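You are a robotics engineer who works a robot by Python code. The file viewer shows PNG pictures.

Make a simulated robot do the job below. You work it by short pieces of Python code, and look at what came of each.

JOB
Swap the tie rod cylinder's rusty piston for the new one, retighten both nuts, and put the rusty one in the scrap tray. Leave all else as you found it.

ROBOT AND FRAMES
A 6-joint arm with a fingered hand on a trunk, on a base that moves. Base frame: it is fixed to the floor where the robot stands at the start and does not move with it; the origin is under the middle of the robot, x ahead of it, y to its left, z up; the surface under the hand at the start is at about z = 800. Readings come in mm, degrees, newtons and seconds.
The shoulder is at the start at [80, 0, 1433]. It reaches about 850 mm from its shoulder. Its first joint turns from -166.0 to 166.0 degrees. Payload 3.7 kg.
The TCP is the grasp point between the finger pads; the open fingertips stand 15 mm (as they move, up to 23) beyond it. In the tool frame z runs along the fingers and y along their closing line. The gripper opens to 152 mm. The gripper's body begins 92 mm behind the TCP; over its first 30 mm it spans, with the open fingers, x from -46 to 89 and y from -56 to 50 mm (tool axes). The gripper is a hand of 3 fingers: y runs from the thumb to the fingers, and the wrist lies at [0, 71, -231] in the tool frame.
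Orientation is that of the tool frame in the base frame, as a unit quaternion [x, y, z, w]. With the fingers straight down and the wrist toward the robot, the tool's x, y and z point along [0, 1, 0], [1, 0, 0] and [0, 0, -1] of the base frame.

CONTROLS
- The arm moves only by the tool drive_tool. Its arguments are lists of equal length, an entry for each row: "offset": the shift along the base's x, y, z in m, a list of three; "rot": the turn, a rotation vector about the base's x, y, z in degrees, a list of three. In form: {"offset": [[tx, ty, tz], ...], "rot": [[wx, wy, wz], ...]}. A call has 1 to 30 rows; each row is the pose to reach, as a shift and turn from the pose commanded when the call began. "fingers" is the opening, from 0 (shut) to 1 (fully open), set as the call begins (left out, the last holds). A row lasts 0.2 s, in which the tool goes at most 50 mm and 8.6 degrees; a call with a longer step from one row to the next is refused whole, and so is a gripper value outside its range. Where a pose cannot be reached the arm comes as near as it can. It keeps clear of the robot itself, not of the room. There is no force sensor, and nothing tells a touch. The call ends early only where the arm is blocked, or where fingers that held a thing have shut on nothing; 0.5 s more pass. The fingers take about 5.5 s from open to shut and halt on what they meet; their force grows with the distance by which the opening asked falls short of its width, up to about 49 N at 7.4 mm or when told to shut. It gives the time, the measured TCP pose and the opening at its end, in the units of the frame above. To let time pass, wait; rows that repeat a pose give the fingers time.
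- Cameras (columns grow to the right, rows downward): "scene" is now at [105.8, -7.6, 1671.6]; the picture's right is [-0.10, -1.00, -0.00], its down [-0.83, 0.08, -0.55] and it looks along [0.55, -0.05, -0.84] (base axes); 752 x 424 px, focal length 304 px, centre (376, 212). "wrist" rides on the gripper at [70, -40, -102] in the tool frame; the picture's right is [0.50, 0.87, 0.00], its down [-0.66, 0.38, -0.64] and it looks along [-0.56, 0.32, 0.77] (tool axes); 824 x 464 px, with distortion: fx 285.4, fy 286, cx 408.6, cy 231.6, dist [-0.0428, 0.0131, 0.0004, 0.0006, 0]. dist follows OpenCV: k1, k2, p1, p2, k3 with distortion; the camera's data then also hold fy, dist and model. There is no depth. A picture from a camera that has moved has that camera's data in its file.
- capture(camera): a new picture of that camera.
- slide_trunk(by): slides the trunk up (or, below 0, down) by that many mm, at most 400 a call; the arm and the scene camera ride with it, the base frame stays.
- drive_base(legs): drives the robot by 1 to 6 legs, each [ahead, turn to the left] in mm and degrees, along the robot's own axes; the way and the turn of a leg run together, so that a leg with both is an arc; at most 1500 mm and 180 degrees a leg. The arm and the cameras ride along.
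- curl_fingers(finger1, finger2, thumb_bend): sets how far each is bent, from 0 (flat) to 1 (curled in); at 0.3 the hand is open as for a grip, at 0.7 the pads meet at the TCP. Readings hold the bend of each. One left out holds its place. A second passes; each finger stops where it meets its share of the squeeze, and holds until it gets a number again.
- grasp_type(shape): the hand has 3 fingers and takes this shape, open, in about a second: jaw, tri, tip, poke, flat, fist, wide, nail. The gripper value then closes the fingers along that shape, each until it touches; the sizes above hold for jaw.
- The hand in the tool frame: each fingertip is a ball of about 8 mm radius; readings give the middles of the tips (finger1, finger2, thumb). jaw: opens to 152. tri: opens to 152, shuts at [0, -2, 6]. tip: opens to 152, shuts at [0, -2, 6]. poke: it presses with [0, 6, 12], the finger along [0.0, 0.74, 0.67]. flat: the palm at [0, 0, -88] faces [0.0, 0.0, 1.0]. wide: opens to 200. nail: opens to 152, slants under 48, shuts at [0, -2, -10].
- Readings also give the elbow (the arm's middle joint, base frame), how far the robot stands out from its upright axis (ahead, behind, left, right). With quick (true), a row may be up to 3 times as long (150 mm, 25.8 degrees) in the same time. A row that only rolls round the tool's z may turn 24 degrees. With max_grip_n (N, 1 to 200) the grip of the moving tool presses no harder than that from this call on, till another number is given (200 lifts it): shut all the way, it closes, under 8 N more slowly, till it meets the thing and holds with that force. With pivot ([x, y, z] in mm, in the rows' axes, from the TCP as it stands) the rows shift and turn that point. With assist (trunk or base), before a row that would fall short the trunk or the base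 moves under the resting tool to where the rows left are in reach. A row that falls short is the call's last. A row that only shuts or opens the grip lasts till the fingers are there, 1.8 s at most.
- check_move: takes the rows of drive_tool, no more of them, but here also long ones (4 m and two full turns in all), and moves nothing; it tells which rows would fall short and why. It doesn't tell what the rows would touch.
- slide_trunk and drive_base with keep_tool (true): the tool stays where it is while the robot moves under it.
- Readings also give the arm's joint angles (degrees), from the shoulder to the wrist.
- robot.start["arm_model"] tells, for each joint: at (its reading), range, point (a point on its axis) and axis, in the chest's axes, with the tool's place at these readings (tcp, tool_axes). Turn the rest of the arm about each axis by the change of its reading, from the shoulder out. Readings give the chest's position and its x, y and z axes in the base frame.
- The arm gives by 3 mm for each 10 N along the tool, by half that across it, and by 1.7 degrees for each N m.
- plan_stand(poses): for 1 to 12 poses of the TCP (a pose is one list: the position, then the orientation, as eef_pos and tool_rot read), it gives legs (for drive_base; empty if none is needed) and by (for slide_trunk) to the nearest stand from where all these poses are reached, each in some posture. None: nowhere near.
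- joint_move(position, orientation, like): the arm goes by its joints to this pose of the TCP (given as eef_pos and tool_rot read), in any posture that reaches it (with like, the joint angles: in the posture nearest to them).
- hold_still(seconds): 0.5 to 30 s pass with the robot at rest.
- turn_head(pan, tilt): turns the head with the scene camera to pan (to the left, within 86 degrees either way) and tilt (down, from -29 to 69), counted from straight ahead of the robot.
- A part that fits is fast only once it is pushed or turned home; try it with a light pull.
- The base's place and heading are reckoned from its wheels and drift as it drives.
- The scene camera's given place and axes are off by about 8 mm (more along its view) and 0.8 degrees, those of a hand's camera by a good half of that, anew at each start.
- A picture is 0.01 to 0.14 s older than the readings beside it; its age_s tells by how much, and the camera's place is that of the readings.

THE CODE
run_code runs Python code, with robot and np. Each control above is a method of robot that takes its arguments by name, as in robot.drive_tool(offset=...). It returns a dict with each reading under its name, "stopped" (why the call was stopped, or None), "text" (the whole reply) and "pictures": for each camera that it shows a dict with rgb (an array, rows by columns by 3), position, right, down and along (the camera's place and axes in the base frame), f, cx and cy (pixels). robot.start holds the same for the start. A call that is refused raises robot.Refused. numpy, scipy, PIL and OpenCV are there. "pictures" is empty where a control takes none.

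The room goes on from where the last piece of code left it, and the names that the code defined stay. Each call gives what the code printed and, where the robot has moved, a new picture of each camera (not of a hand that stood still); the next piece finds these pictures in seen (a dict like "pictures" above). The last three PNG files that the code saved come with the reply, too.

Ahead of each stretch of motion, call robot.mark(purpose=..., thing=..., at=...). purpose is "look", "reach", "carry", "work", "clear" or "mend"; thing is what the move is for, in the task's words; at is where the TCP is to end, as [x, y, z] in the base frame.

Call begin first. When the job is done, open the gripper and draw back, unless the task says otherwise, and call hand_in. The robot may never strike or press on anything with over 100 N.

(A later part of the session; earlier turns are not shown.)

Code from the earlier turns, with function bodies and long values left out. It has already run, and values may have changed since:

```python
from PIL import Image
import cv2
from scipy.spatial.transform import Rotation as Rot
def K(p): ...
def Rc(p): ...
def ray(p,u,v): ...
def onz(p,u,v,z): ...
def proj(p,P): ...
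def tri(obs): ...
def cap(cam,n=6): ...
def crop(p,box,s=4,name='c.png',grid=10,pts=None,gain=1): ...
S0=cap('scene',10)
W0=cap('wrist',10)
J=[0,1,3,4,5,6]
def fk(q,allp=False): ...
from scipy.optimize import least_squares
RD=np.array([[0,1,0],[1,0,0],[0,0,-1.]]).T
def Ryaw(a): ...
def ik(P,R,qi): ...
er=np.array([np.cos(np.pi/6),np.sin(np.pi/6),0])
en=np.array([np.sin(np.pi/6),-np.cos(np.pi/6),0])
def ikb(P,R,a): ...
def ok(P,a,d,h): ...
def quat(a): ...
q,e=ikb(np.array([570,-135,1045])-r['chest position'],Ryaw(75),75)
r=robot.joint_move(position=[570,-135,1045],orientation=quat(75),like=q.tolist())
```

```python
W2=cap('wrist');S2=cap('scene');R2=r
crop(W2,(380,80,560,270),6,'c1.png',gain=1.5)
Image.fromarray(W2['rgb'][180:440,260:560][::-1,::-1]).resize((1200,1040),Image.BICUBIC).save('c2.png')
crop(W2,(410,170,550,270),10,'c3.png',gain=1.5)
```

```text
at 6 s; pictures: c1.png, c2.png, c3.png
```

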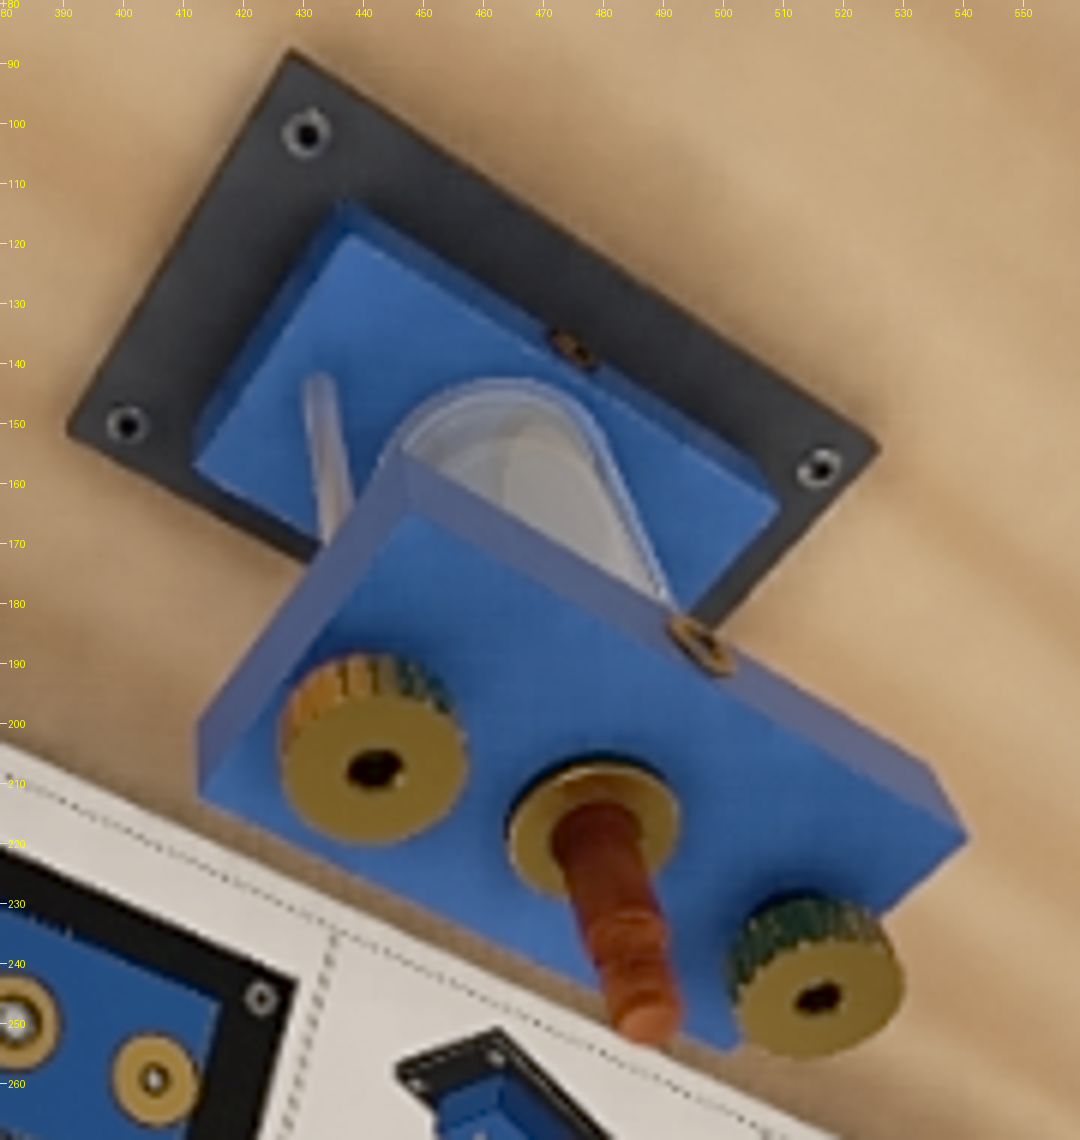

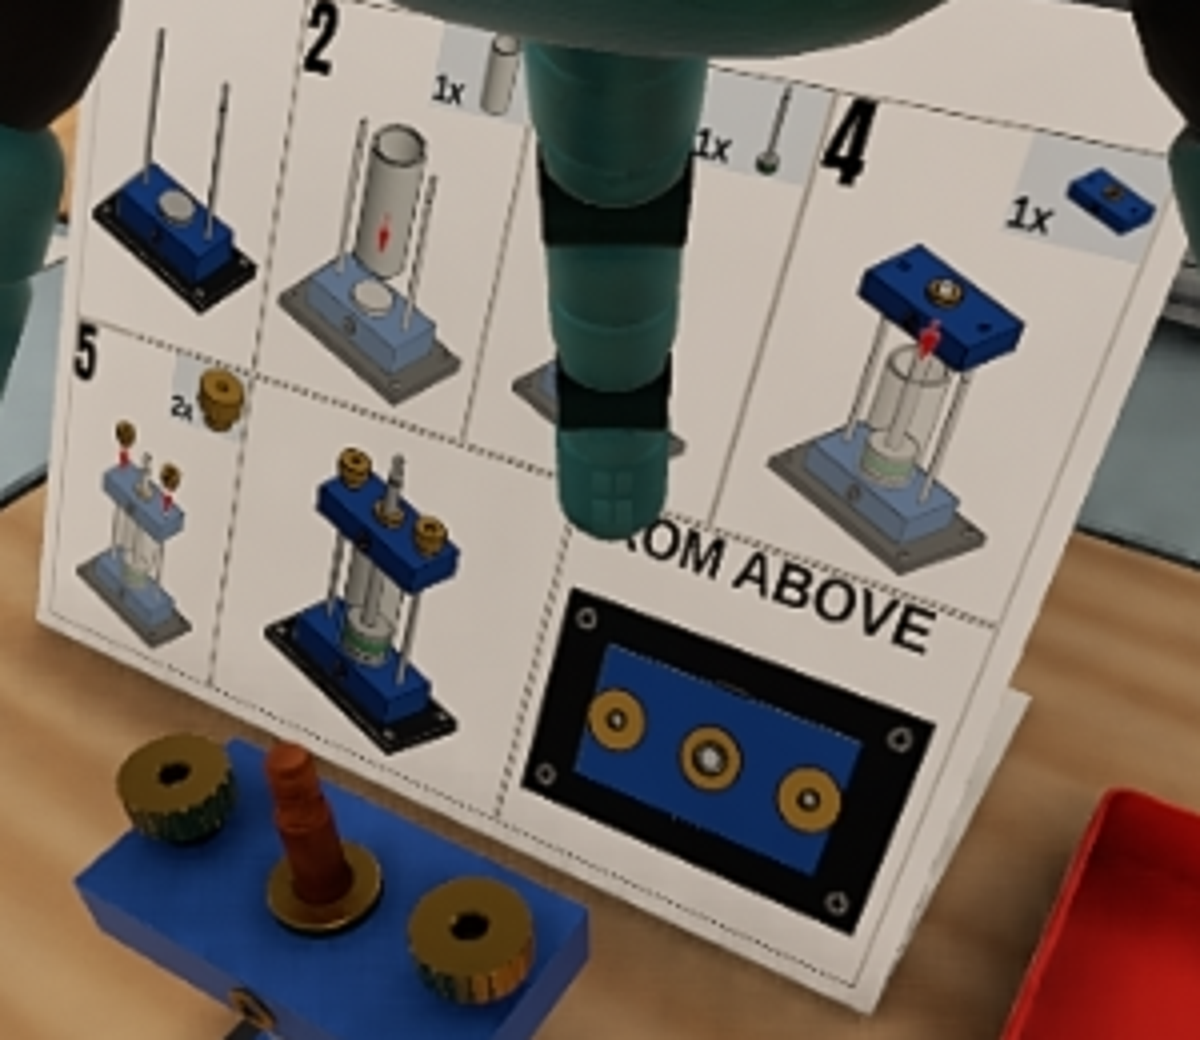

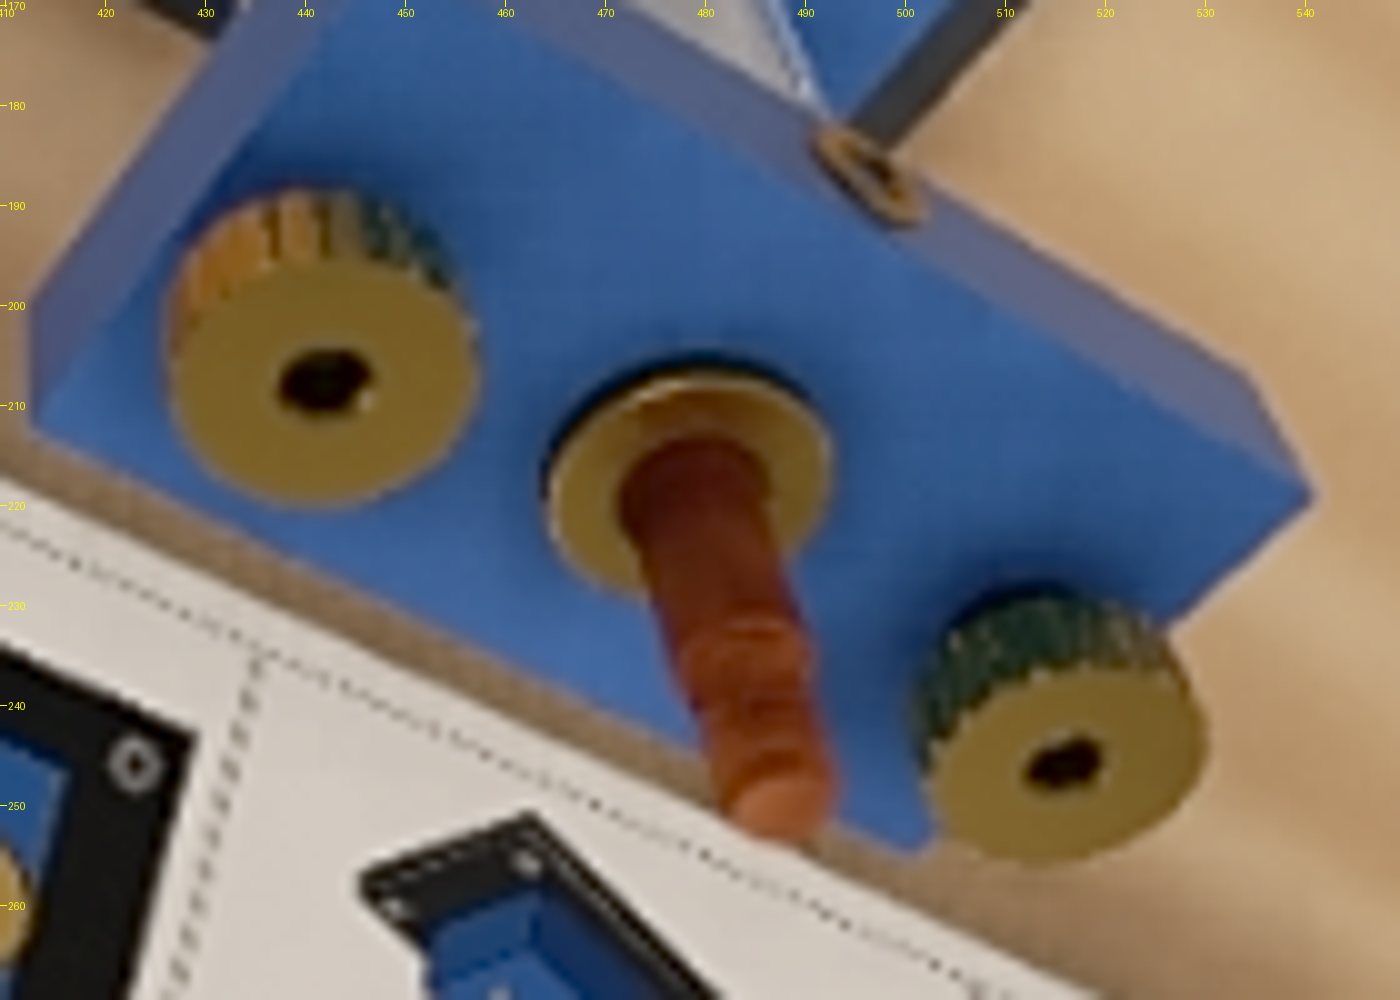

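```python
print(tri([(W2,441.9,207.6),(S0,391.7,199.2)]))
print(tri([(W2,515.9,245.8),(S0,363,195.2)]))
print(tri([(W2,487.3,250),(S0,377.3,191.7)]))
print(tri([(W2,400.5,150.2),(S0,398.6,218.4)]))
for z in (806,810):
    s=[onz(W2,*uv,z) for uv in [(430.5,101.7),(400.5,150.2),(516,157.3)]]; print(s,(s[1]+s[2])/2)
for z in (935,940,945,950):
    s=[onz(W2,*uv,z) for uv in [(448,164.5),(412.3,212),(541,219),(501,255)]]; print(z,np.array(s)[:,:2].ravel(),(s[1]+s[2])/2,np.linalg.norm(s[0]-s[1]),np.linalg.norm(s[0]-s[2]))
for z in (950,955,960,965):
    s=[onz(W2,*uv,z) for uv in [(441.9,207.6),(515.9,245.8)]]; print(s,(s[0]+s[1])/2,np.linalg.norm(s[0]-s[1]))
for z in (975,980,985,990): print(onz(W2,487.3,250,z))
```

```text
(array([603.41, -99.87, 973.54]), [array([ 0.2 , -1.56]), array([-0.09, -0.4 ])])
(array([630.9 , -20.31, 965.13]), [array([ 0.22, -0.75]), array([-0.02, -0.23])])
(array([617.96, -60.5 , 994.13]), [array([ 0.39, -1.17]), array([-0.01, -0.33])])
(array([ 629.65, -130.18,  828.35]), [array([-1.05, -3.  ]), array([-0.71, -0.85])])
[array([ 576.77, -107.43,  806.  ]), array([ 642.83, -126.11,  806.  ]), array([612.45,  20.55, 806.  ])] [627.64 -52.78 806.  ]
[array([ 575.77, -108.  ,  810.  ]), array([ 641.06, -126.45,  810.  ]), array([611.03,  18.49, 810.  ])] [626.05 -53.98 810.  ]
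935 [ 587.63  -96.68  641.66 -111.94  617.19    8.32  670.89   -6.48] [629.43 -51.81 935.  ] 56.14707074048044 109.07543825344345
940 [ 585.38  -98.06  638.15 -112.97  614.25    4.48  666.69   -9.98] [626.2  -54.24 940.  ] 54.83399612073106 106.52456270963046
945 [ 583.13  -99.44  634.63 -113.99  611.31    0.64  662.49  -13.47] [622.97 -56.68 945.  ] 53.520921500981785 103.97368716581747
950 [ 580.88 -100.82  631.12 -115.02  608.37   -3.2   658.3   -16.96] [619.74 -59.11 950.  ] 52.20784688123252 101.42281162200447
[array([620.03, -91.96, 950.  ]), array([643.34,  -8.83, 950.  ])] [631.69 -50.4  950.  ] 86.33001601625438
[array([616.8 , -93.56, 955.  ]), array([639.52, -12.53, 955.  ])] [628.16 -53.05 955.  ] 84.15873794743509
[array([613.56, -95.17, 960.  ]), array([635.7 , -16.23, 960.  ])] [624.63 -55.7  960.  ] 81.98745987861581
[array([610.33, -96.77, 965.  ]), array([631.88, -19.92, 965.  ])] [621.1  -58.35 965.  ] 79.81618180979649
[634.96 -48.41 975.  ]
[630.83 -51.5  980.  ]
[626.7  -54.59 985.  ]
[622.57 -57.68 990.  ]
at 6 s; pictures: none, as the robot has not moved
```

```python
CMD={'p':np.array([570,-135,1045.]),'R':Ryaw(75)}
LAST={'r':r}
def pose(r): return np.array(r['eef_pos']),Rot.from_quat(r['tool_rot']).as_matrix()
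def yawof(R):
    M=R@RD.T; return np.degrees(np.arctan2(M[1,0]-M[0,1],M[0,0]+M[1,1]))
def show(r):
    P,R=pose(r); ft=np.array(r['fingertips'])
    print('t',r['clock'],'P',P,'yaw %.1f'%yawof(R),'tilt',np.degrees(R[:2,2]),'cmd',CMD['p'],'%.1f'%yawof(CMD['R']),'gap',r['finger_gap'],'stop',r['stopped'])
    print('   tips',ft.ravel(),'q',r['joint angles'],'chest',r['chest position'])
def path(wps,step=25,rstep=8):
    # wps: list of (P,yaw or R[,step]); returns rows
    p0,R0_=CMD['p'],CMD['R']; p,R=p0,R0_; off=[];rot=[]
    for w in wps:
        P=np.array(w[0],float); Rn=R if w[1] is None else (Ryaw(w[1]) if np.isscalar(w[1]) else w[1])
        st=w[2] if len(w)>2 else step
        rv=Rot.from_matrix(Rn@R.T).as_rotvec()
        n=int(max(1,np.ceil(np.linalg.norm(P-p)/st-1e-6),np.ceil(np.degrees(np.linalg.norm(rv))/rstep-1e-6)))
        for i in range(1,n+1):
            off.append(((p+(P-p)*i/n-p0)/1000).tolist())
            rot.append(Rot.from_matrix(Rot.from_rotvec(rv*i/n).as_matrix()@R@R0_.T).as_rotvec(degrees=True).tolist())
        p,R=P,Rn
    return off,rot,p,R
def go(wps,step=25,rstep=8,quiet=False,**kw):
    off,rot,p,R=path(wps,step,rstep)
    r=robot.drive_tool(offset=off,rot=rot,**kw)
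    CMD['p'],CMD['R']=p,R; LAST['r']=r
    if r['stopped']: print('STOPPED',r['text']); CMD['p'],CMD['R']=pose(r)
    if not quiet: show(r)
    return r
def chk(wps,step=50,rstep=20):
    off,rot,p,R=path(wps,step,rstep); print(robot.check_move(offset=off,rot=rot)['text'])
chk([([614,-95,1018],73)])
robot.mark(purpose="reach",thing="right nut",at=[614,-95,1018])
r=go([([614,-95,1018],73)],step=8,fingers=0.3)
W3=cap('wrist');R3=r
print(robot.capture(camera='wrist')['text'])
```

```text
every row is in reach
fingertips at the last pose, as now bent (base frame): [[556.0, -33.0, 1012.0], [696.0, -76.0, 1012.0], [589.0, -175.0, 1012.0]]
t 7.8 P [ 613.3  -94.8 1018.3] yaw 73.0 tilt [ 0.32 -0.16] cmd [ 614.  -95. 1018.] 73.0 gap 42.4 stop None
   tips [ 15.2   9.    1.7 -14.9   9.5   1.2   0.2 -26.7   4.3] q [3.0, 37.8, 0.0, 68.4, -42.1, -111.1, -90.0] chest [55.8, 0.5, 1458.6]
taken
at 8 s; pictures: scene, wrist
```

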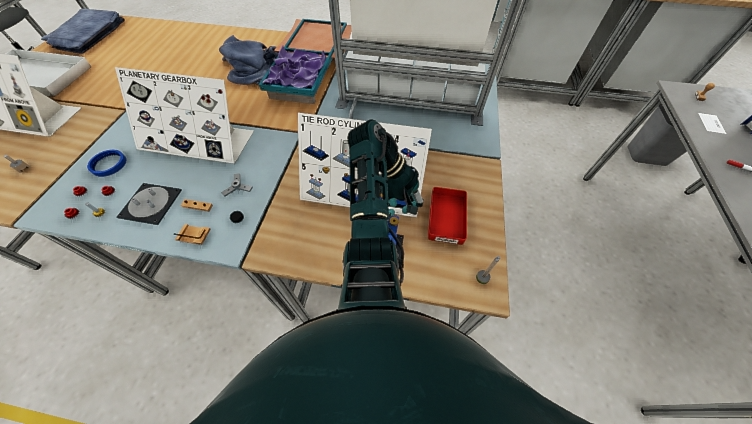

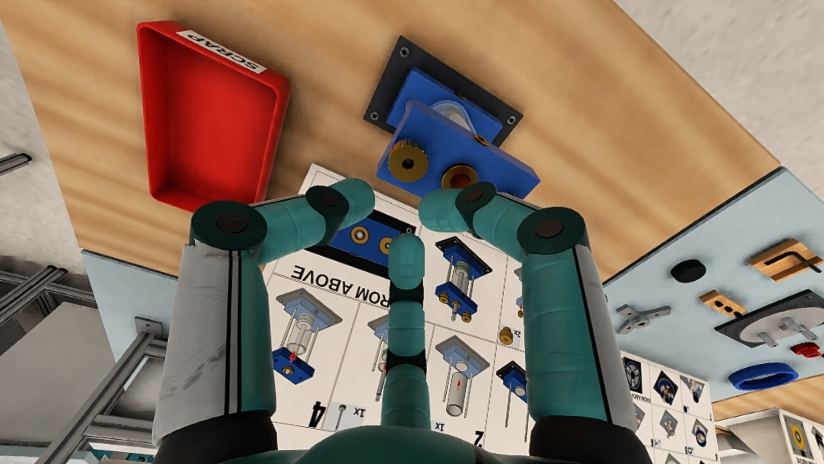

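```python
print(R3['text'])
Pt,Rt=pose(R3)
pts=proj(W3,[Pt+Rt@np.array(f) for f in R3['fingertips']]);print(pts)
crop(W3,(300,130,560,310),5,'c1.png',pts=pts,gain=1.5)
crop(W3,(350,25,550,205),6,'c2.png',gain=1.5)
o=Rt.T@(W3['position']-Pt); print(o)
for uv,off in [((479,196),9),((549,229),10),((590,440),0)]:
    r_=Rt.T@ray(W3,*uv); X=o+r_*(off-o@en)/(r_@en); print(uv,X@er,X[2])
print(seen['wrist']['position'],W3['position'])
```

```text
clock: 7.8
eef_pos: [613.3, -94.8, 1018.3]
tool_rot: [0.148, 0.989, -0.001, 0.003]
finger_gap: 42.4
shape: jaw
bend: [0.67, 0.67, 0.58]
fingertips: [[15.2, 9.0, 1.7], [-14.9, 9.5, 1.2], [0.2, -26.7, 4.3]]
joint angles: [3.0, 37.8, 0.0, 68.4, -42.1, -111.1, -90.0]
elbow: [371.7, -15.5, 1209.9]
joints allow a turn about the tool's z of: [10.0, -80.0]
trunk travel left (down, up): [-818.0, 22.0]
robot x, y, heading: [54.1, 2.5, 0.1]
stands out: [627.0, 268.0, 304.0, 304.0]
chest position: [55.8, 0.5, 1458.6]
chest axes: [[1.0, -0.0007, -0.0001], [0.0007, 1.0, -0.0001], [0.0001, 0.0001, 1.0]]
head pan, tilt: [-5.5, 56.6]
[[441.12 201.42]
 [408.2  245.9 ]
 [354.05 188.98]]
[  69.43  -39.03 -103.69]
(479, 196) 34.76155689370561 -19.413954582630737
(549, 229) 48.85320663613644 -47.154816916513845
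(590, 440) 38.50150701604013 -89.58627053730231
[ 534.9 -111.5 1121.6] [ 534.9 -111.5 1121.6]
at 8 s; pictures: c1.png, c2.png
```

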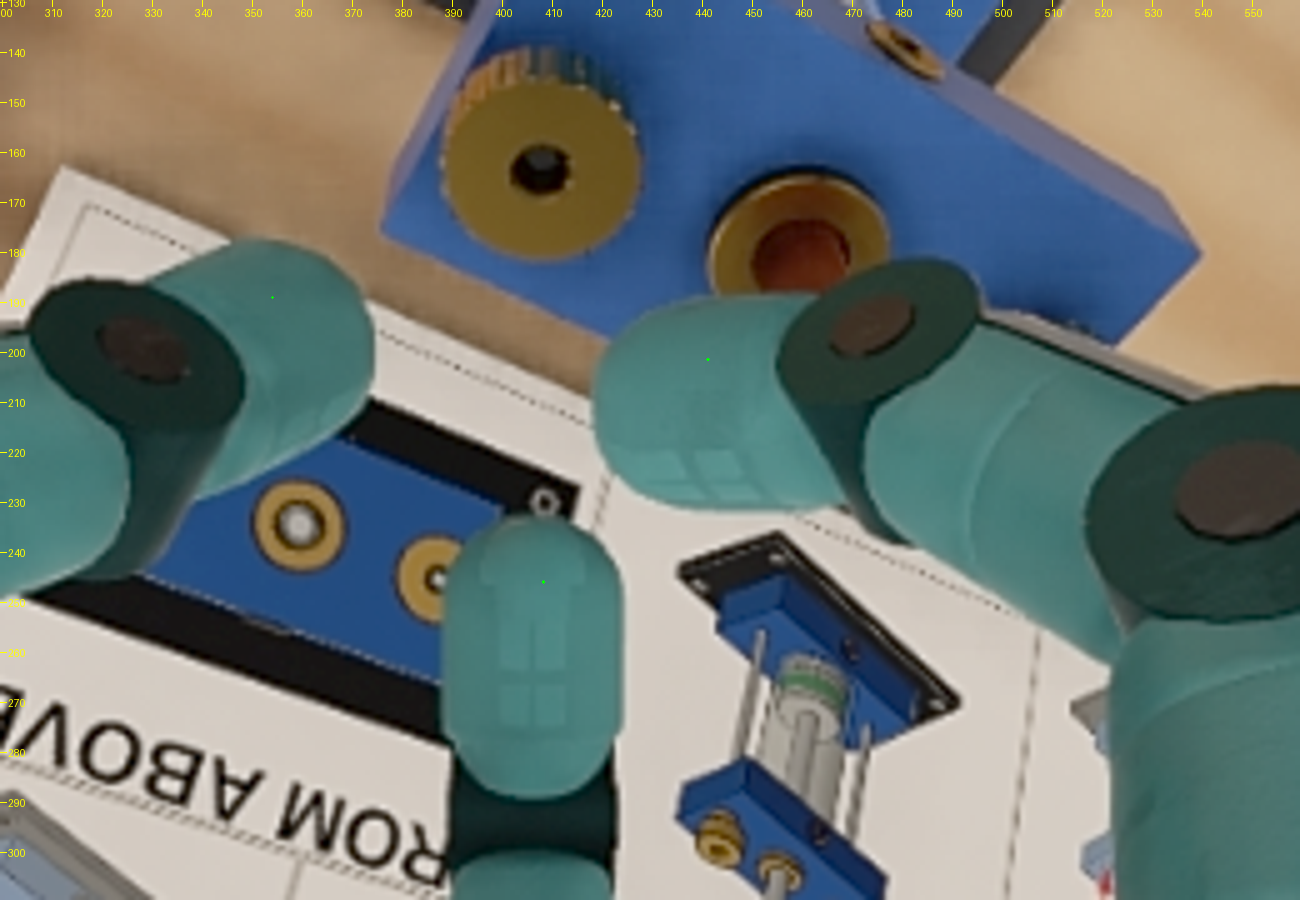

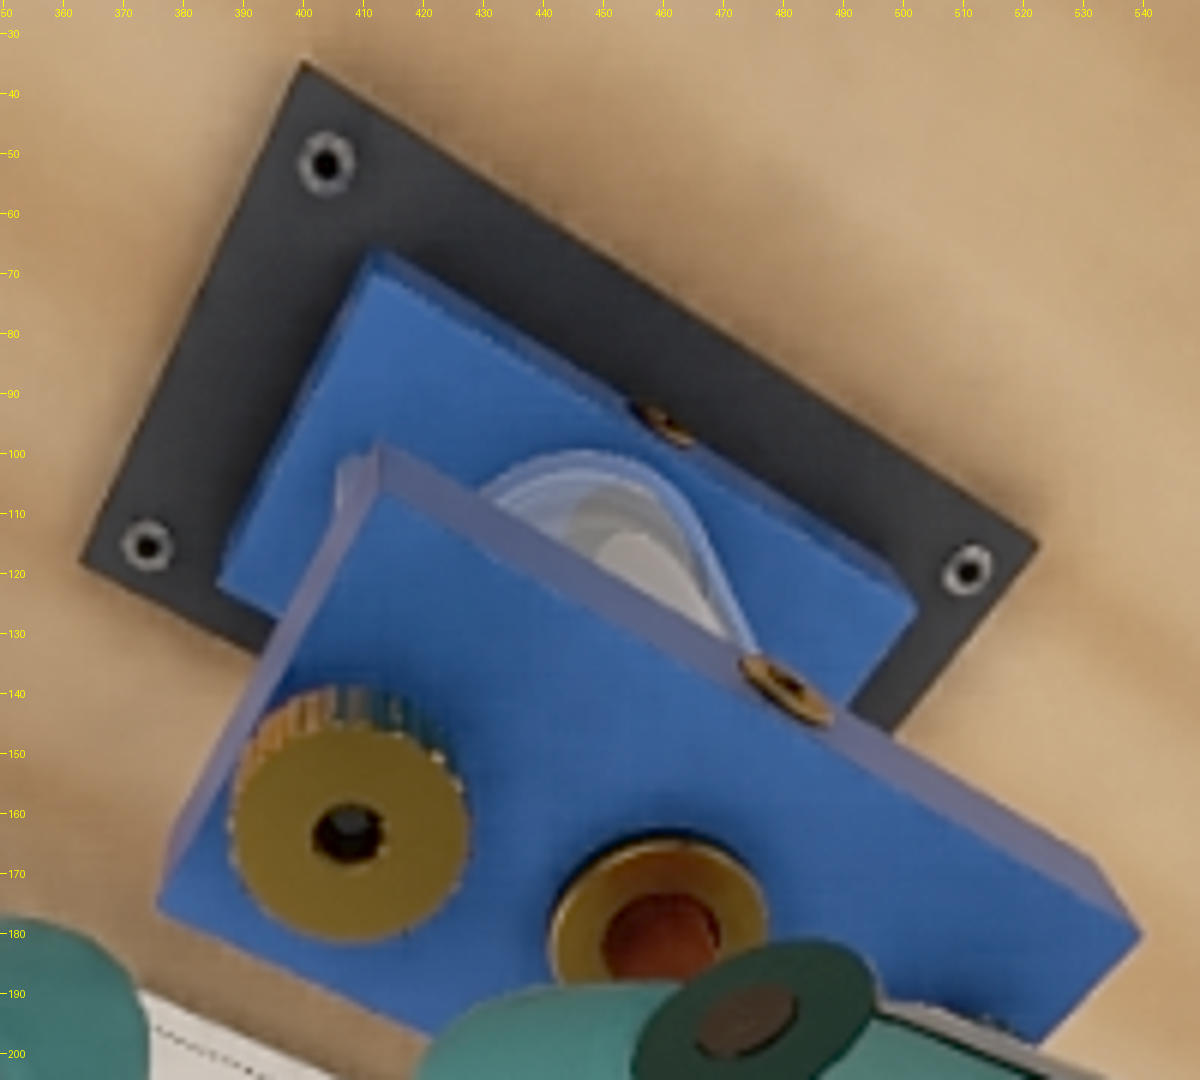

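```python
F={'s1':[(W2,430.5,101.7),(W3,403.7,51.7)],'s2':[(W2,400.5,150.2),(W3,373.9,115.5)],'s3':[(W2,516,157.3),(W3,510.8,119.6)],
'nB':[(W2,441.8,207.6),(W3,407.6,163.3)],'c1':[(W2,448,164.5),(W3,412.8,105)],'c2':[(W2,412.3,212),(W3,375.3,175.5)],'c3':[(W2,541,219),(W3,539.8,180.2)],
'c1b':[(W2,446.3,154.5),(W3,412.6,97.5)],'c3b':[(W2,534,207),(W3,531.3,167.3)],'bush':[(W2,478.5,218),(W3,459,179.5)],
'b2':[(W2,411.5,157),(W3,385.3,121.5)],'b3':[(W2,509.3,164.2),(W3,502.4,125.8)]}
for k,v in F.items(): print(k,*tri(v))
for W,R_ in ((W2,R2),(W3,R3)):
    Pt,Rt=pose(R_); print(Rt.T@(W['position']-Pt), Rot.from_matrix(Rt.T@Rc(W)).as_rotvec(degrees=True))
```

```text
s1 [ 577.71 -107.31  803.39] [array([-0.26,  0.18]), array([ 0.32, -0.25])]
s2 [ 644.03 -126.11  803.94] [array([-0.17,  0.17]), array([ 0.22, -0.21])]
s3 [615.1   23.64 799.3 ] [array([-0.33,  0.13]), array([ 0.41, -0.17])]
nB [617.09 -93.67 954.85] [array([-0.13,  0.15]), array([ 0.2 , -0.19])]
c1 [586.4  -97.54 937.91] [array([-0.08,  0.07]), array([ 0.13, -0.1 ])]
c2 [ 640.38 -112.51  937.25] [array([-0.18,  0.25]), array([ 0.25, -0.31])]
c3 [617.66   8.27 934.59] [array([-0.43,  0.12]), array([ 0.57, -0.17])]
c1b [586.79 -97.14 918.81] [array([-0.42,  0.31]), array([ 0.54, -0.45])]
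c3b [616.68   7.05 916.64] [array([-0.29,  0.1 ]), array([ 0.38, -0.13])]
bush [626.69 -54.04 943.29] [array([-0.2 ,  0.17]), array([ 0.28, -0.22])]
b2 [ 640.81 -112.64  822.94] [array([-0.27,  0.26]), array([ 0.34, -0.33])]
b3 [617.1    7.62 823.65] [array([-0.27,  0.12]), array([ 0.34, -0.16])]
[  71.52  -40.77 -104.54] [-36.24 -20.78  57.4 ]
[  69.43  -39.03 -103.69] [-36.23 -20.87  57.48]
at 8 s; pictures: none, as the robot has not moved
```

```python
robot.mark(purpose="reach",thing="right nut",at=[617,-94,1005])
r=robot.grasp_type(shape='tri');print(r['text'])
r=go([([617,-94,1008],65)],step=2,fingers=0.33)
print(r['text'])
W4=cap('wrist');R4=r
```

```text
clock: 8.7
eef_pos: [612.8, -95.2, 1018.2]
tool_rot: [0.148, 0.989, -0.001, 0.002]
finger_gap: 143.0
shape: tri
bend: [0.31, 0.31, 0.32]
fingertips: [[72.1, 42.0, 6.3], [-71.3, 40.5, 7.0], [0.1, -84.1, 5.9]]
joint angles: [3.0, 37.8, 0.0, 68.5, -42.1, -111.1, -90.1]
elbow: [374.6, -13.0, 1211.9]
trunk travel left (down, up): [-818.0, 22.0]
robot x, y, heading: [54.1, 2.5, 0.1]
stands out: [649.0, 268.0, 304.0, 304.0]
chest position: [55.7, 0.3, 1458.6]
chest axes: [[1.0, -0.0007, 0.0], [0.0007, 1.0, 0.0001], [0.0, -0.0001, 1.0]]
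head pan, tilt: [-5.5, 56.6]
t 10.4 P [ 617.9  -95.6 1007.8] yaw 65.0 tilt [-0.05 -0.22] cmd [ 617.  -94. 1008.] 65.0 gap 61.0 stop None
   tips [ 30.   16.5   6.  -32.1  19.2   7.2   0.2 -42.9   7.1] q [3.3, 40.5, 0.0, 60.9, -40.5, -112.5, -80.6] chest [55.9, 0.3, 1458.6]
clock: 10.4
eef_pos: [617.9, -95.6, 1007.8]
tool_rot: [0.216, 0.976, -0.002, 0.0]
finger_gap: 61.0
shape: tri
bend: [0.56, 0.55, 0.52]
fingertips: [[30.0, 16.5, 6.0], [-32.1, 19.2, 7.2], [0.2, -42.9, 7.1]]
joint angles: [3.3, 40.5, 0.0, 60.9, -40.5, -112.5, -80.6]
elbow: [381.6, -14.3, 1220.0]
joints allow a turn about the tool's z of: [0.0, -90.0]
trunk travel left (down, up): [-818.0, 22.0]
robot x, y, heading: [54.1, 2.5, 0.1]
stands out: [641.0, 268.0, 304.0, 304.0]
chest position: [55.9, 0.3, 1458.6]
chest axes: [[1.0, -0.0007, -0.0001], [0.0007, 1.0, 0.0], [0.0001, 0.0, 1.0]]
head pan, tilt: [-5.5, 56.6]
at 10 s; pictures: scene, wrist
```

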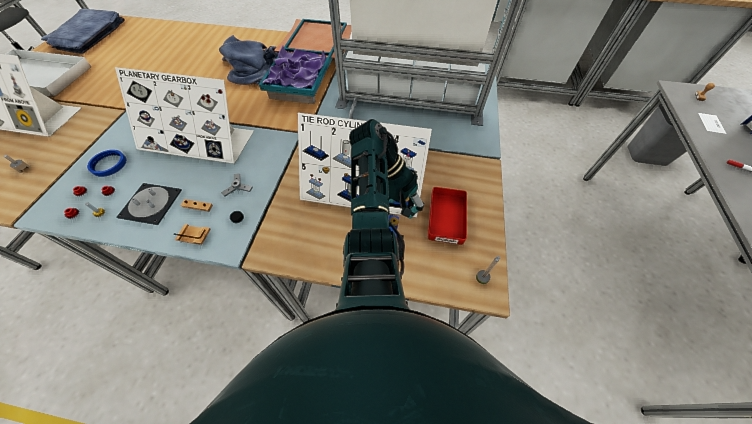

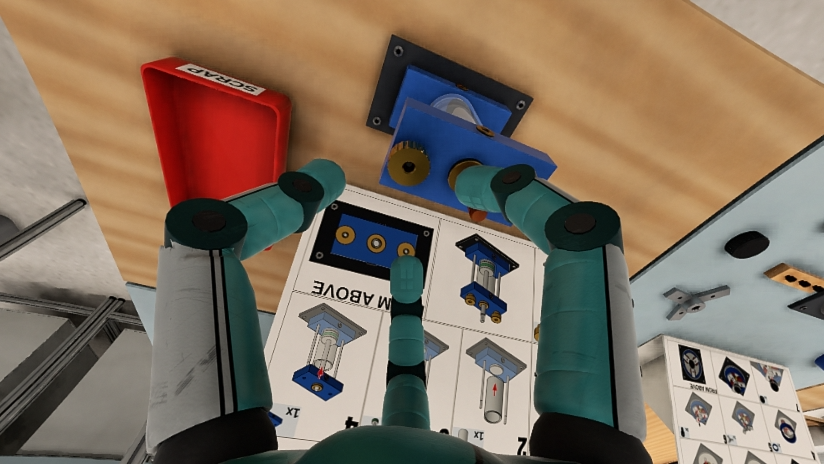

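```python
r=robot.hold_still(seconds=0.5);show(r);print(r['bend'])
W4b=cap('wrist');R4=r
print(np.abs(W4b['rgb'].astype(float)-W4['rgb']).mean())
Pt,Rt=pose(r)
pts=proj(W4b,[Pt+Rt@np.array(f) for f in r['fingertips']]);print(pts,Rt.T@(W4b['position']-Pt),W4['position'],W4b['position'])
crop(W4b,(290,30,570,310),4.5,'c1.png',pts=pts,gain=1.5)
```

```text
t 11.0 P [ 617.8  -95.6 1007.9] yaw 65.2 tilt [-0.05 -0.22] cmd [ 617.  -94. 1008.] 65.0 gap 47.3 stop None
   tips [ 24.1  14.4   4.3 -24.2  13.7   4.3   0.1 -31.7   4.7] q [3.3, 40.5, 0.0, 60.9, -40.5, -112.5, -80.6] chest [55.8, 0.3, 1458.6]
[0.6, 0.6, 0.57]
9.296235946043968
[[460.95 193.62]
 [405.25 260.  ]
 [342.21 188.7 ]] [  71.34  -39.39 -102.11] [ 536.5 -101.  1110. ] [ 536.6 -101.  1110.1]
at 11 s; pictures: scene, wrist, c1.png
```

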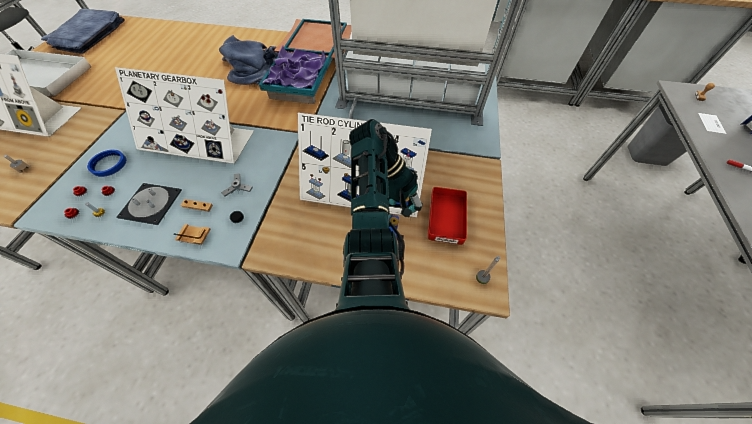

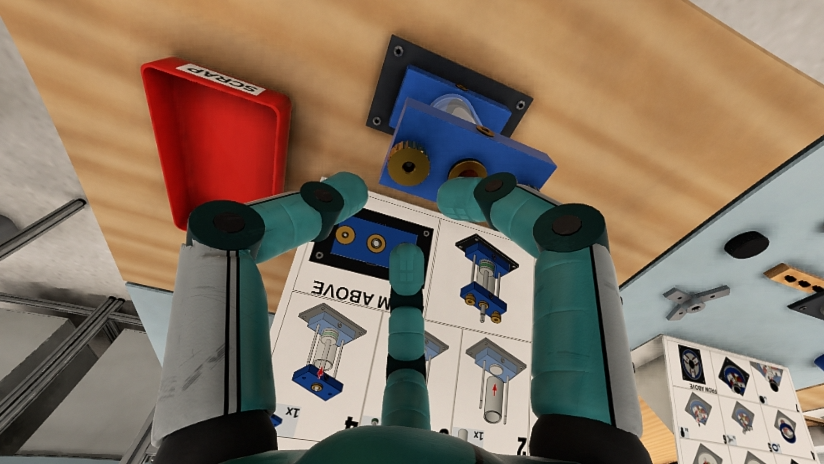

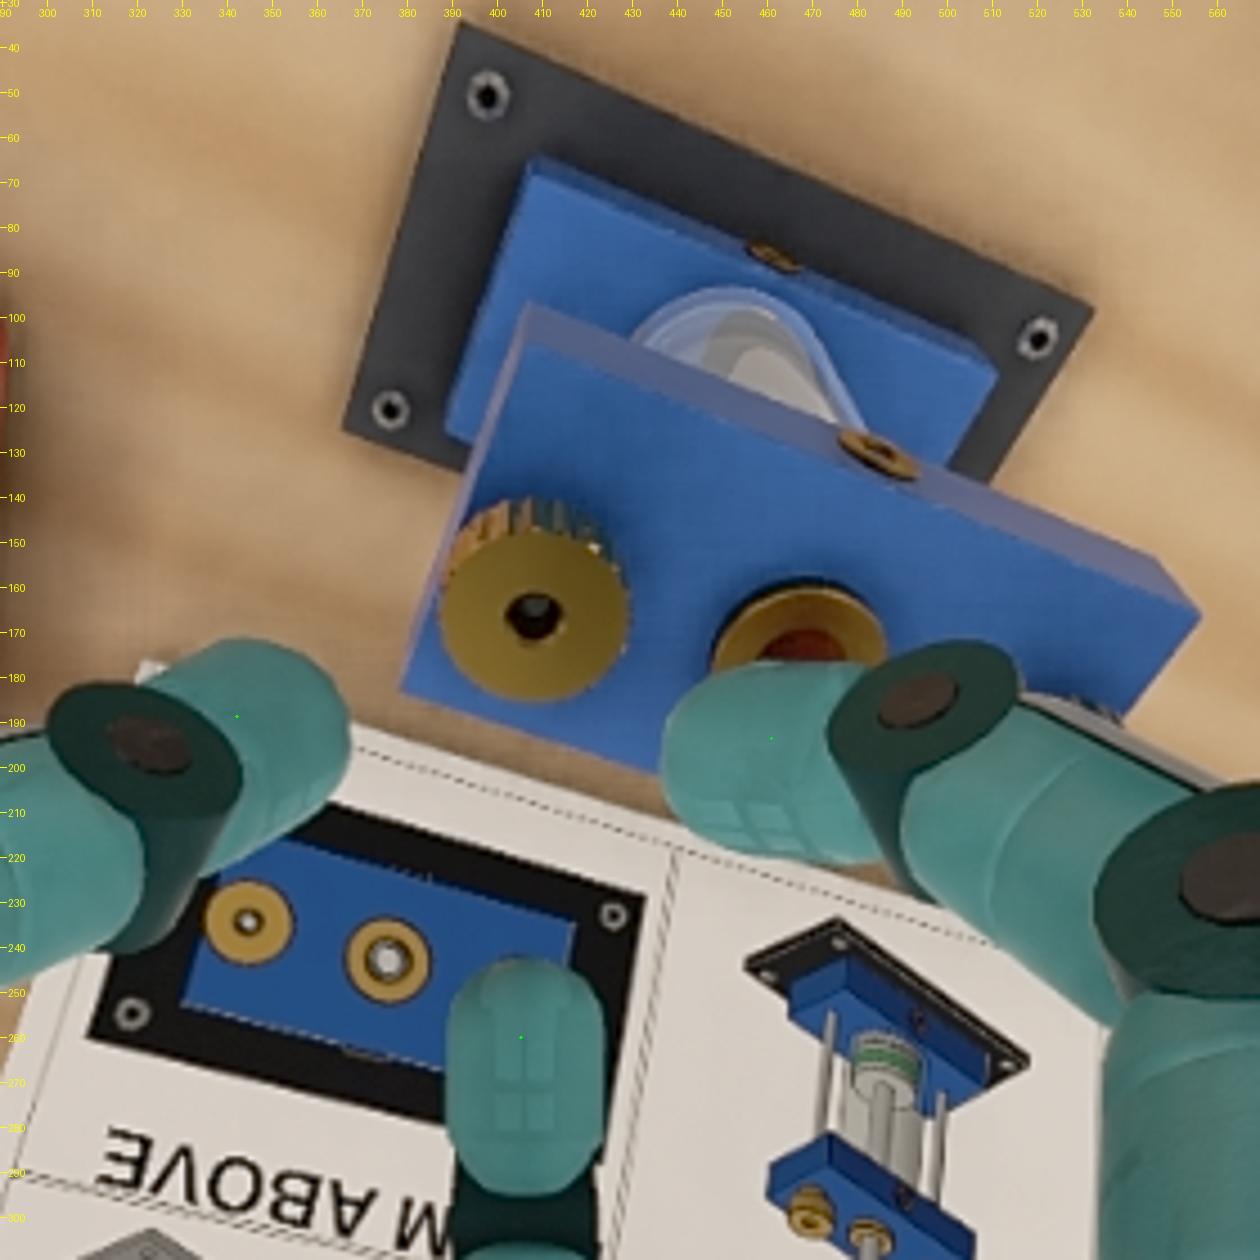

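```python
from scipy.ndimage import map_coordinates,gaussian_filter
WK={k:W0[k] for k in ('f','fy','cx','cy','dist')}
def camdict(pos,R): 
    d=dict(WK); d.update(position=np.array(pos,float),right=R[:,0],down=R[:,1],along=R[:,2]); return d
HE_R0=Rot.from_rotvec([-36.235,-20.83,57.44],degrees=True).as_matrix(); HE_t0=np.array([70,-40.4,-102.])
def rays(p,uv):
    x=cv2.undistortPoints(np.array(uv,float).reshape(-1,1,2),K(p),np.array(p['dist'],float))[:,0]
    r=np.c_[x,np.ones(len(x))]@Rc(p).T; return r/np.linalg.norm(r,axis=1)[:,None]
def edge(img,pt,n,L=6):
    s=np.arange(-L,L+.01,.25); uv=pt+s[:,None]*n
    v=np.stack([map_coordinates(img[...,c],[uv[:,1],uv[:,0]],order=1,mode='nearest') for c in range(3)],1)
    g=np.linalg.norm(v[4:]-v[:-4],axis=1); i=np.argmax(g)
    lo,hi=max(0,i-4),min(len(g),i+5); w=np.clip(g[lo:hi]-g[i]*.5,0,None)
    return pt+n*(s[2:-2][lo:hi]@w/w.sum()),g[i]
obs=[]
for W,R_,cs in [(W0,robot.start,[(592,133,23,150,300),(407,318,13.5,190,350),(221,132,23,240,390)]),(W3,R3,[(439,210,21,110,265),(405.7,250.5,17.5,185,355),(353,198.5,21,250,400)]),(W4b,R4,[(459,198,22,110,265),(406,260,17.5,185,355),(345,193,22,245,400)])]:
    img=gaussian_filter(W['rgb'].astype(float),(.6,.6,0))
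    for f,(u,v,rad,a0,a1) in zip(R_['fingertips'],cs):
        e=[edge(img,np.array([u,v])+rad*np.array([np.cos(a),np.sin(a)]),np.array([np.cos(a),np.sin(a)]),4)[0] for a in np.radians(np.linspace(a0,a1,25))]
        obs.append((np.array(f),np.array(e)))
c0=camdict([0,0,0],np.eye(3))
def res(x):
    R=HE_R0@Rot.from_rotvec(x[3:6],degrees=True).as_matrix(); o=HE_t0+x[:3]; out=[]
    for f,e in obs:
        d=rays(c0,e)@R.T; out.append(np.linalg.norm(np.cross(d,f-o),axis=1)-x[6])
    return np.r_[np.concatenate(out),x[3:6]/.3*.5]
s=least_squares(res,[0,0,0,0,0,0,8.5],loss='soft_l1',f_scale=.3);print(s.x,np.std(s.fun)); print(s.fun[:-3].reshape(9,25)[:,::3])
crop(W0,(180,90,660,340),2.5,'c1.png',grid=20,pts=np.vstack([o[1] for o in obs[:3]]))
crop(W4b,(300,160,520,290),5,'c2.png',grid=20,pts=np.vstack([o[1] for o in obs[6:]]))
```

```text
[ 4.68  1.25  1.5  -0.56 -0.87 -0.4   9.78] 0.8052590911661472
[[-1.48 -0.95 -0.65 -0.39 -0.51 -0.61 -0.55 -0.78 -0.52]
 [-0.45 -0.23 -0.45 -0.29 -0.29 -0.36 -0.26 -0.2  -0.5 ]
 [-0.52 -0.55 -0.39 -0.24 -0.08  0.15 -0.04 -0.12 -0.6 ]
 [-0.82 -0.52 -0.18 -0.08  0.16  0.21  0.12  0.04  0.27]
 [ 0.09  0.87  1.25  2.71  0.94  1.07  0.75  0.06 -0.71]
 [-0.51 -0.48 -0.55 -0.38 -0.23 -0.29 -0.28 -0.05  0.07]
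 [-0.36  0.24  1.74  0.98  1.01  1.16  0.7   1.92  0.1 ]
 [-0.47  0.53  1.11  1.47  1.96  1.64  1.63  1.2   0.34]
 [-0.66 -0.16  0.04  0.64  0.99  1.2   1.13  1.09  0.94]]
at 11 s; pictures: c1.png, c2.png
```

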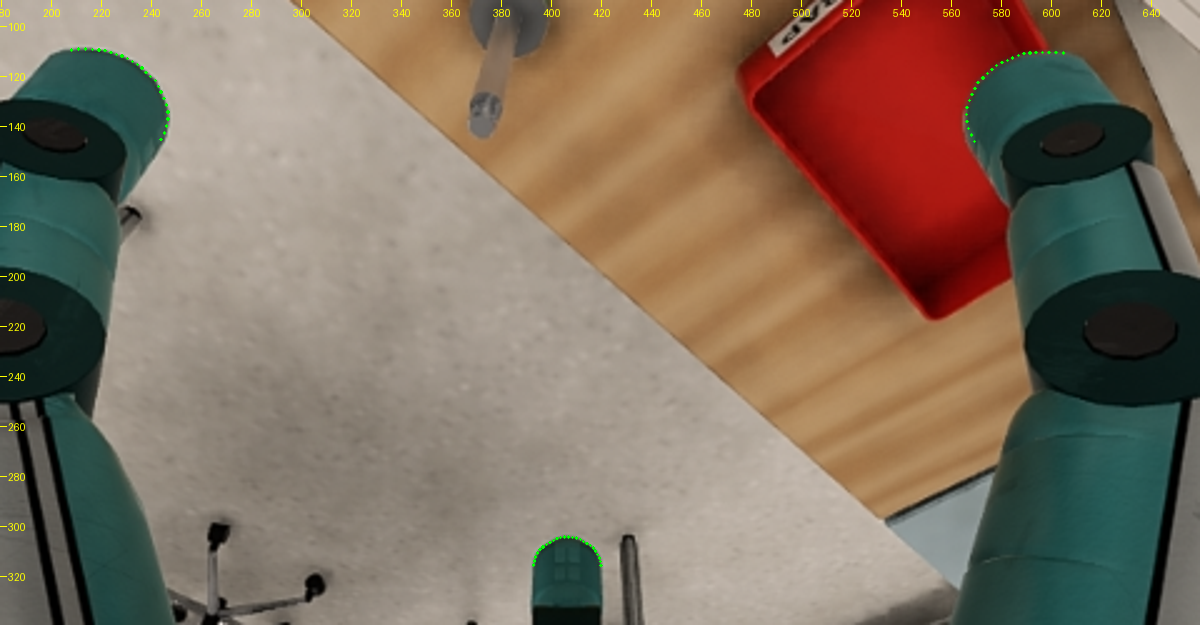

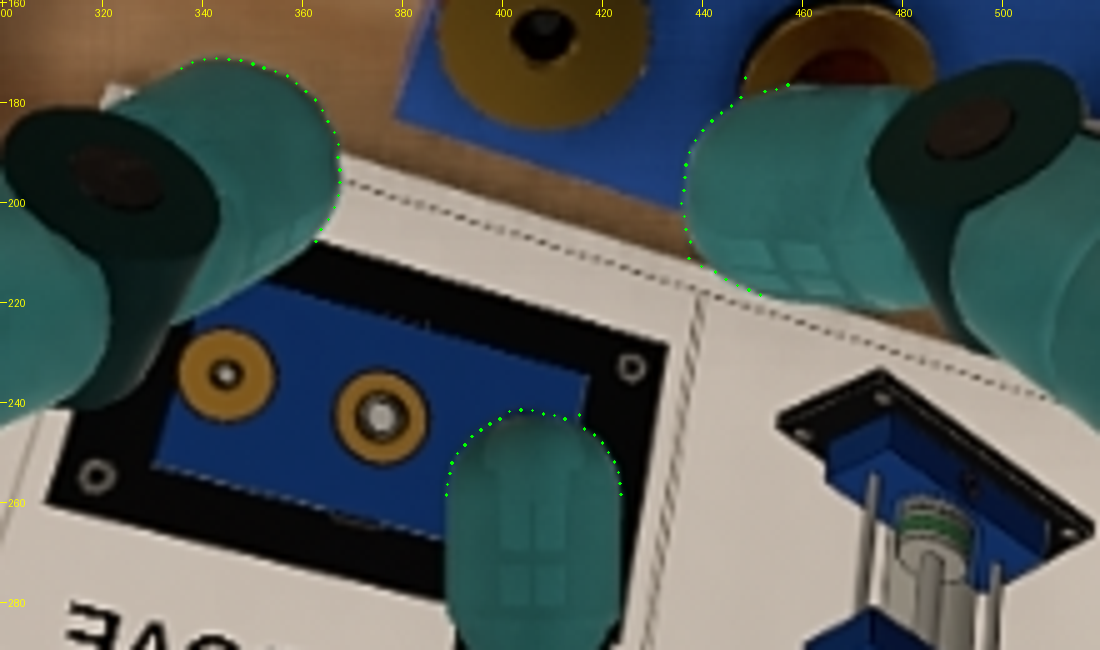

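```python
LOG=[dict(W=W2,r=R2,p=np.array([570,-135,1045.]),R=Ryaw(75)),dict(W=W3,r=R3,p=np.array([614,-95,1018.]),R=Ryaw(73)),dict(W=W4b,r=R4,p=CMD['p'].copy(),R=CMD['R'].copy())]
def snap(n=4):
    W=cap('wrist',n); LOG.append(dict(W=W,r=LAST['r'],p=CMD['p'].copy(),R=CMD['R'].copy())); return W
chk([([615,-93,990],62),([615,-93,974],48),([615,-93,956],39)])
r=go([([615,-93,990],62),([615,-93,974],50)],step=10)
W5=snap()
```

```text
every row is in reach
fingertips at the last pose, as now bent (base frame): [[610.0, -65.0, 951.0], [641.0, -103.0, 951.0], [591.0, -113.0, 951.0]]
t 12.2 P [614.7 -95.1 974.1] yaw 49.9 tilt [0. 0.] cmd [615. -93. 974.] 50.0 gap 50.4 stop None
   tips [ 28.7  15.9   5.4 -27.9  15.9   6.5   0.6 -32.8   5.4] q [4.3, 44.5, 0.0, 45.7, -34.3, -112.2, -61.3] chest [56.2, 0.2, 1458.6]
at 12 s; pictures: scene, wrist
```

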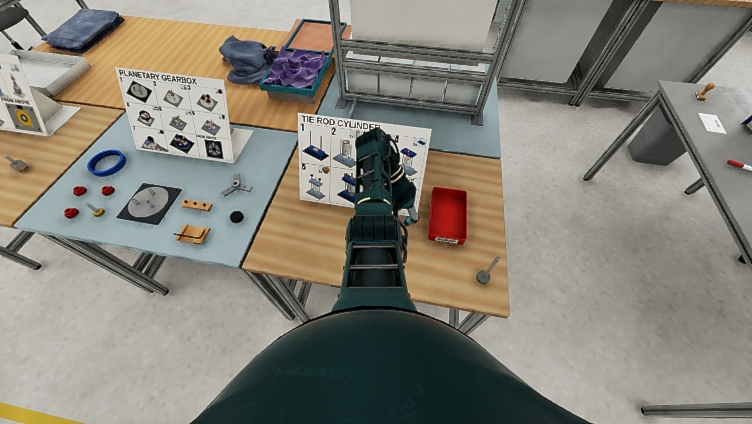

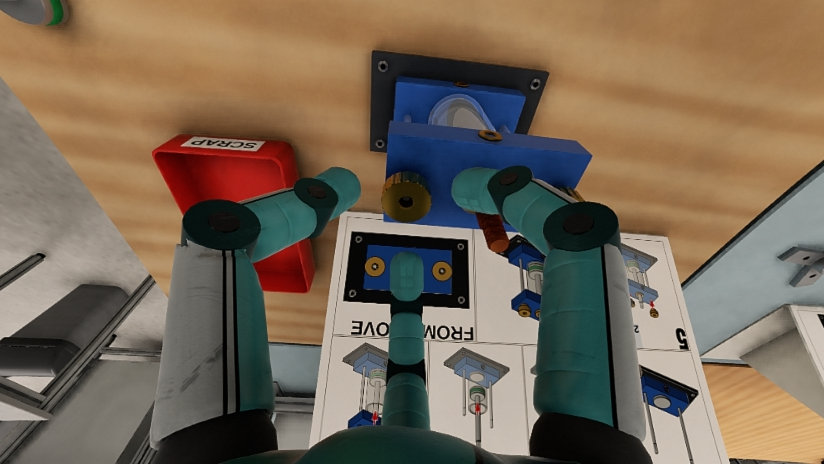

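```python
crop(W5,(360,40,600,270),5,'c1.png',gain=1.5)
crop(W5,(330,160,530,320),6,'c2.png',gain=1.5)
Pt,Rt=pose(r);print(Rt.T@(W5['position']-Pt),Rt.T@(W5['position']-CMD['p']))
```

```text
[  70.08  -40.37 -103.  ] [  68.95  -42.17 -103.1 ]
at 12 s; pictures: c1.png, c2.png
```

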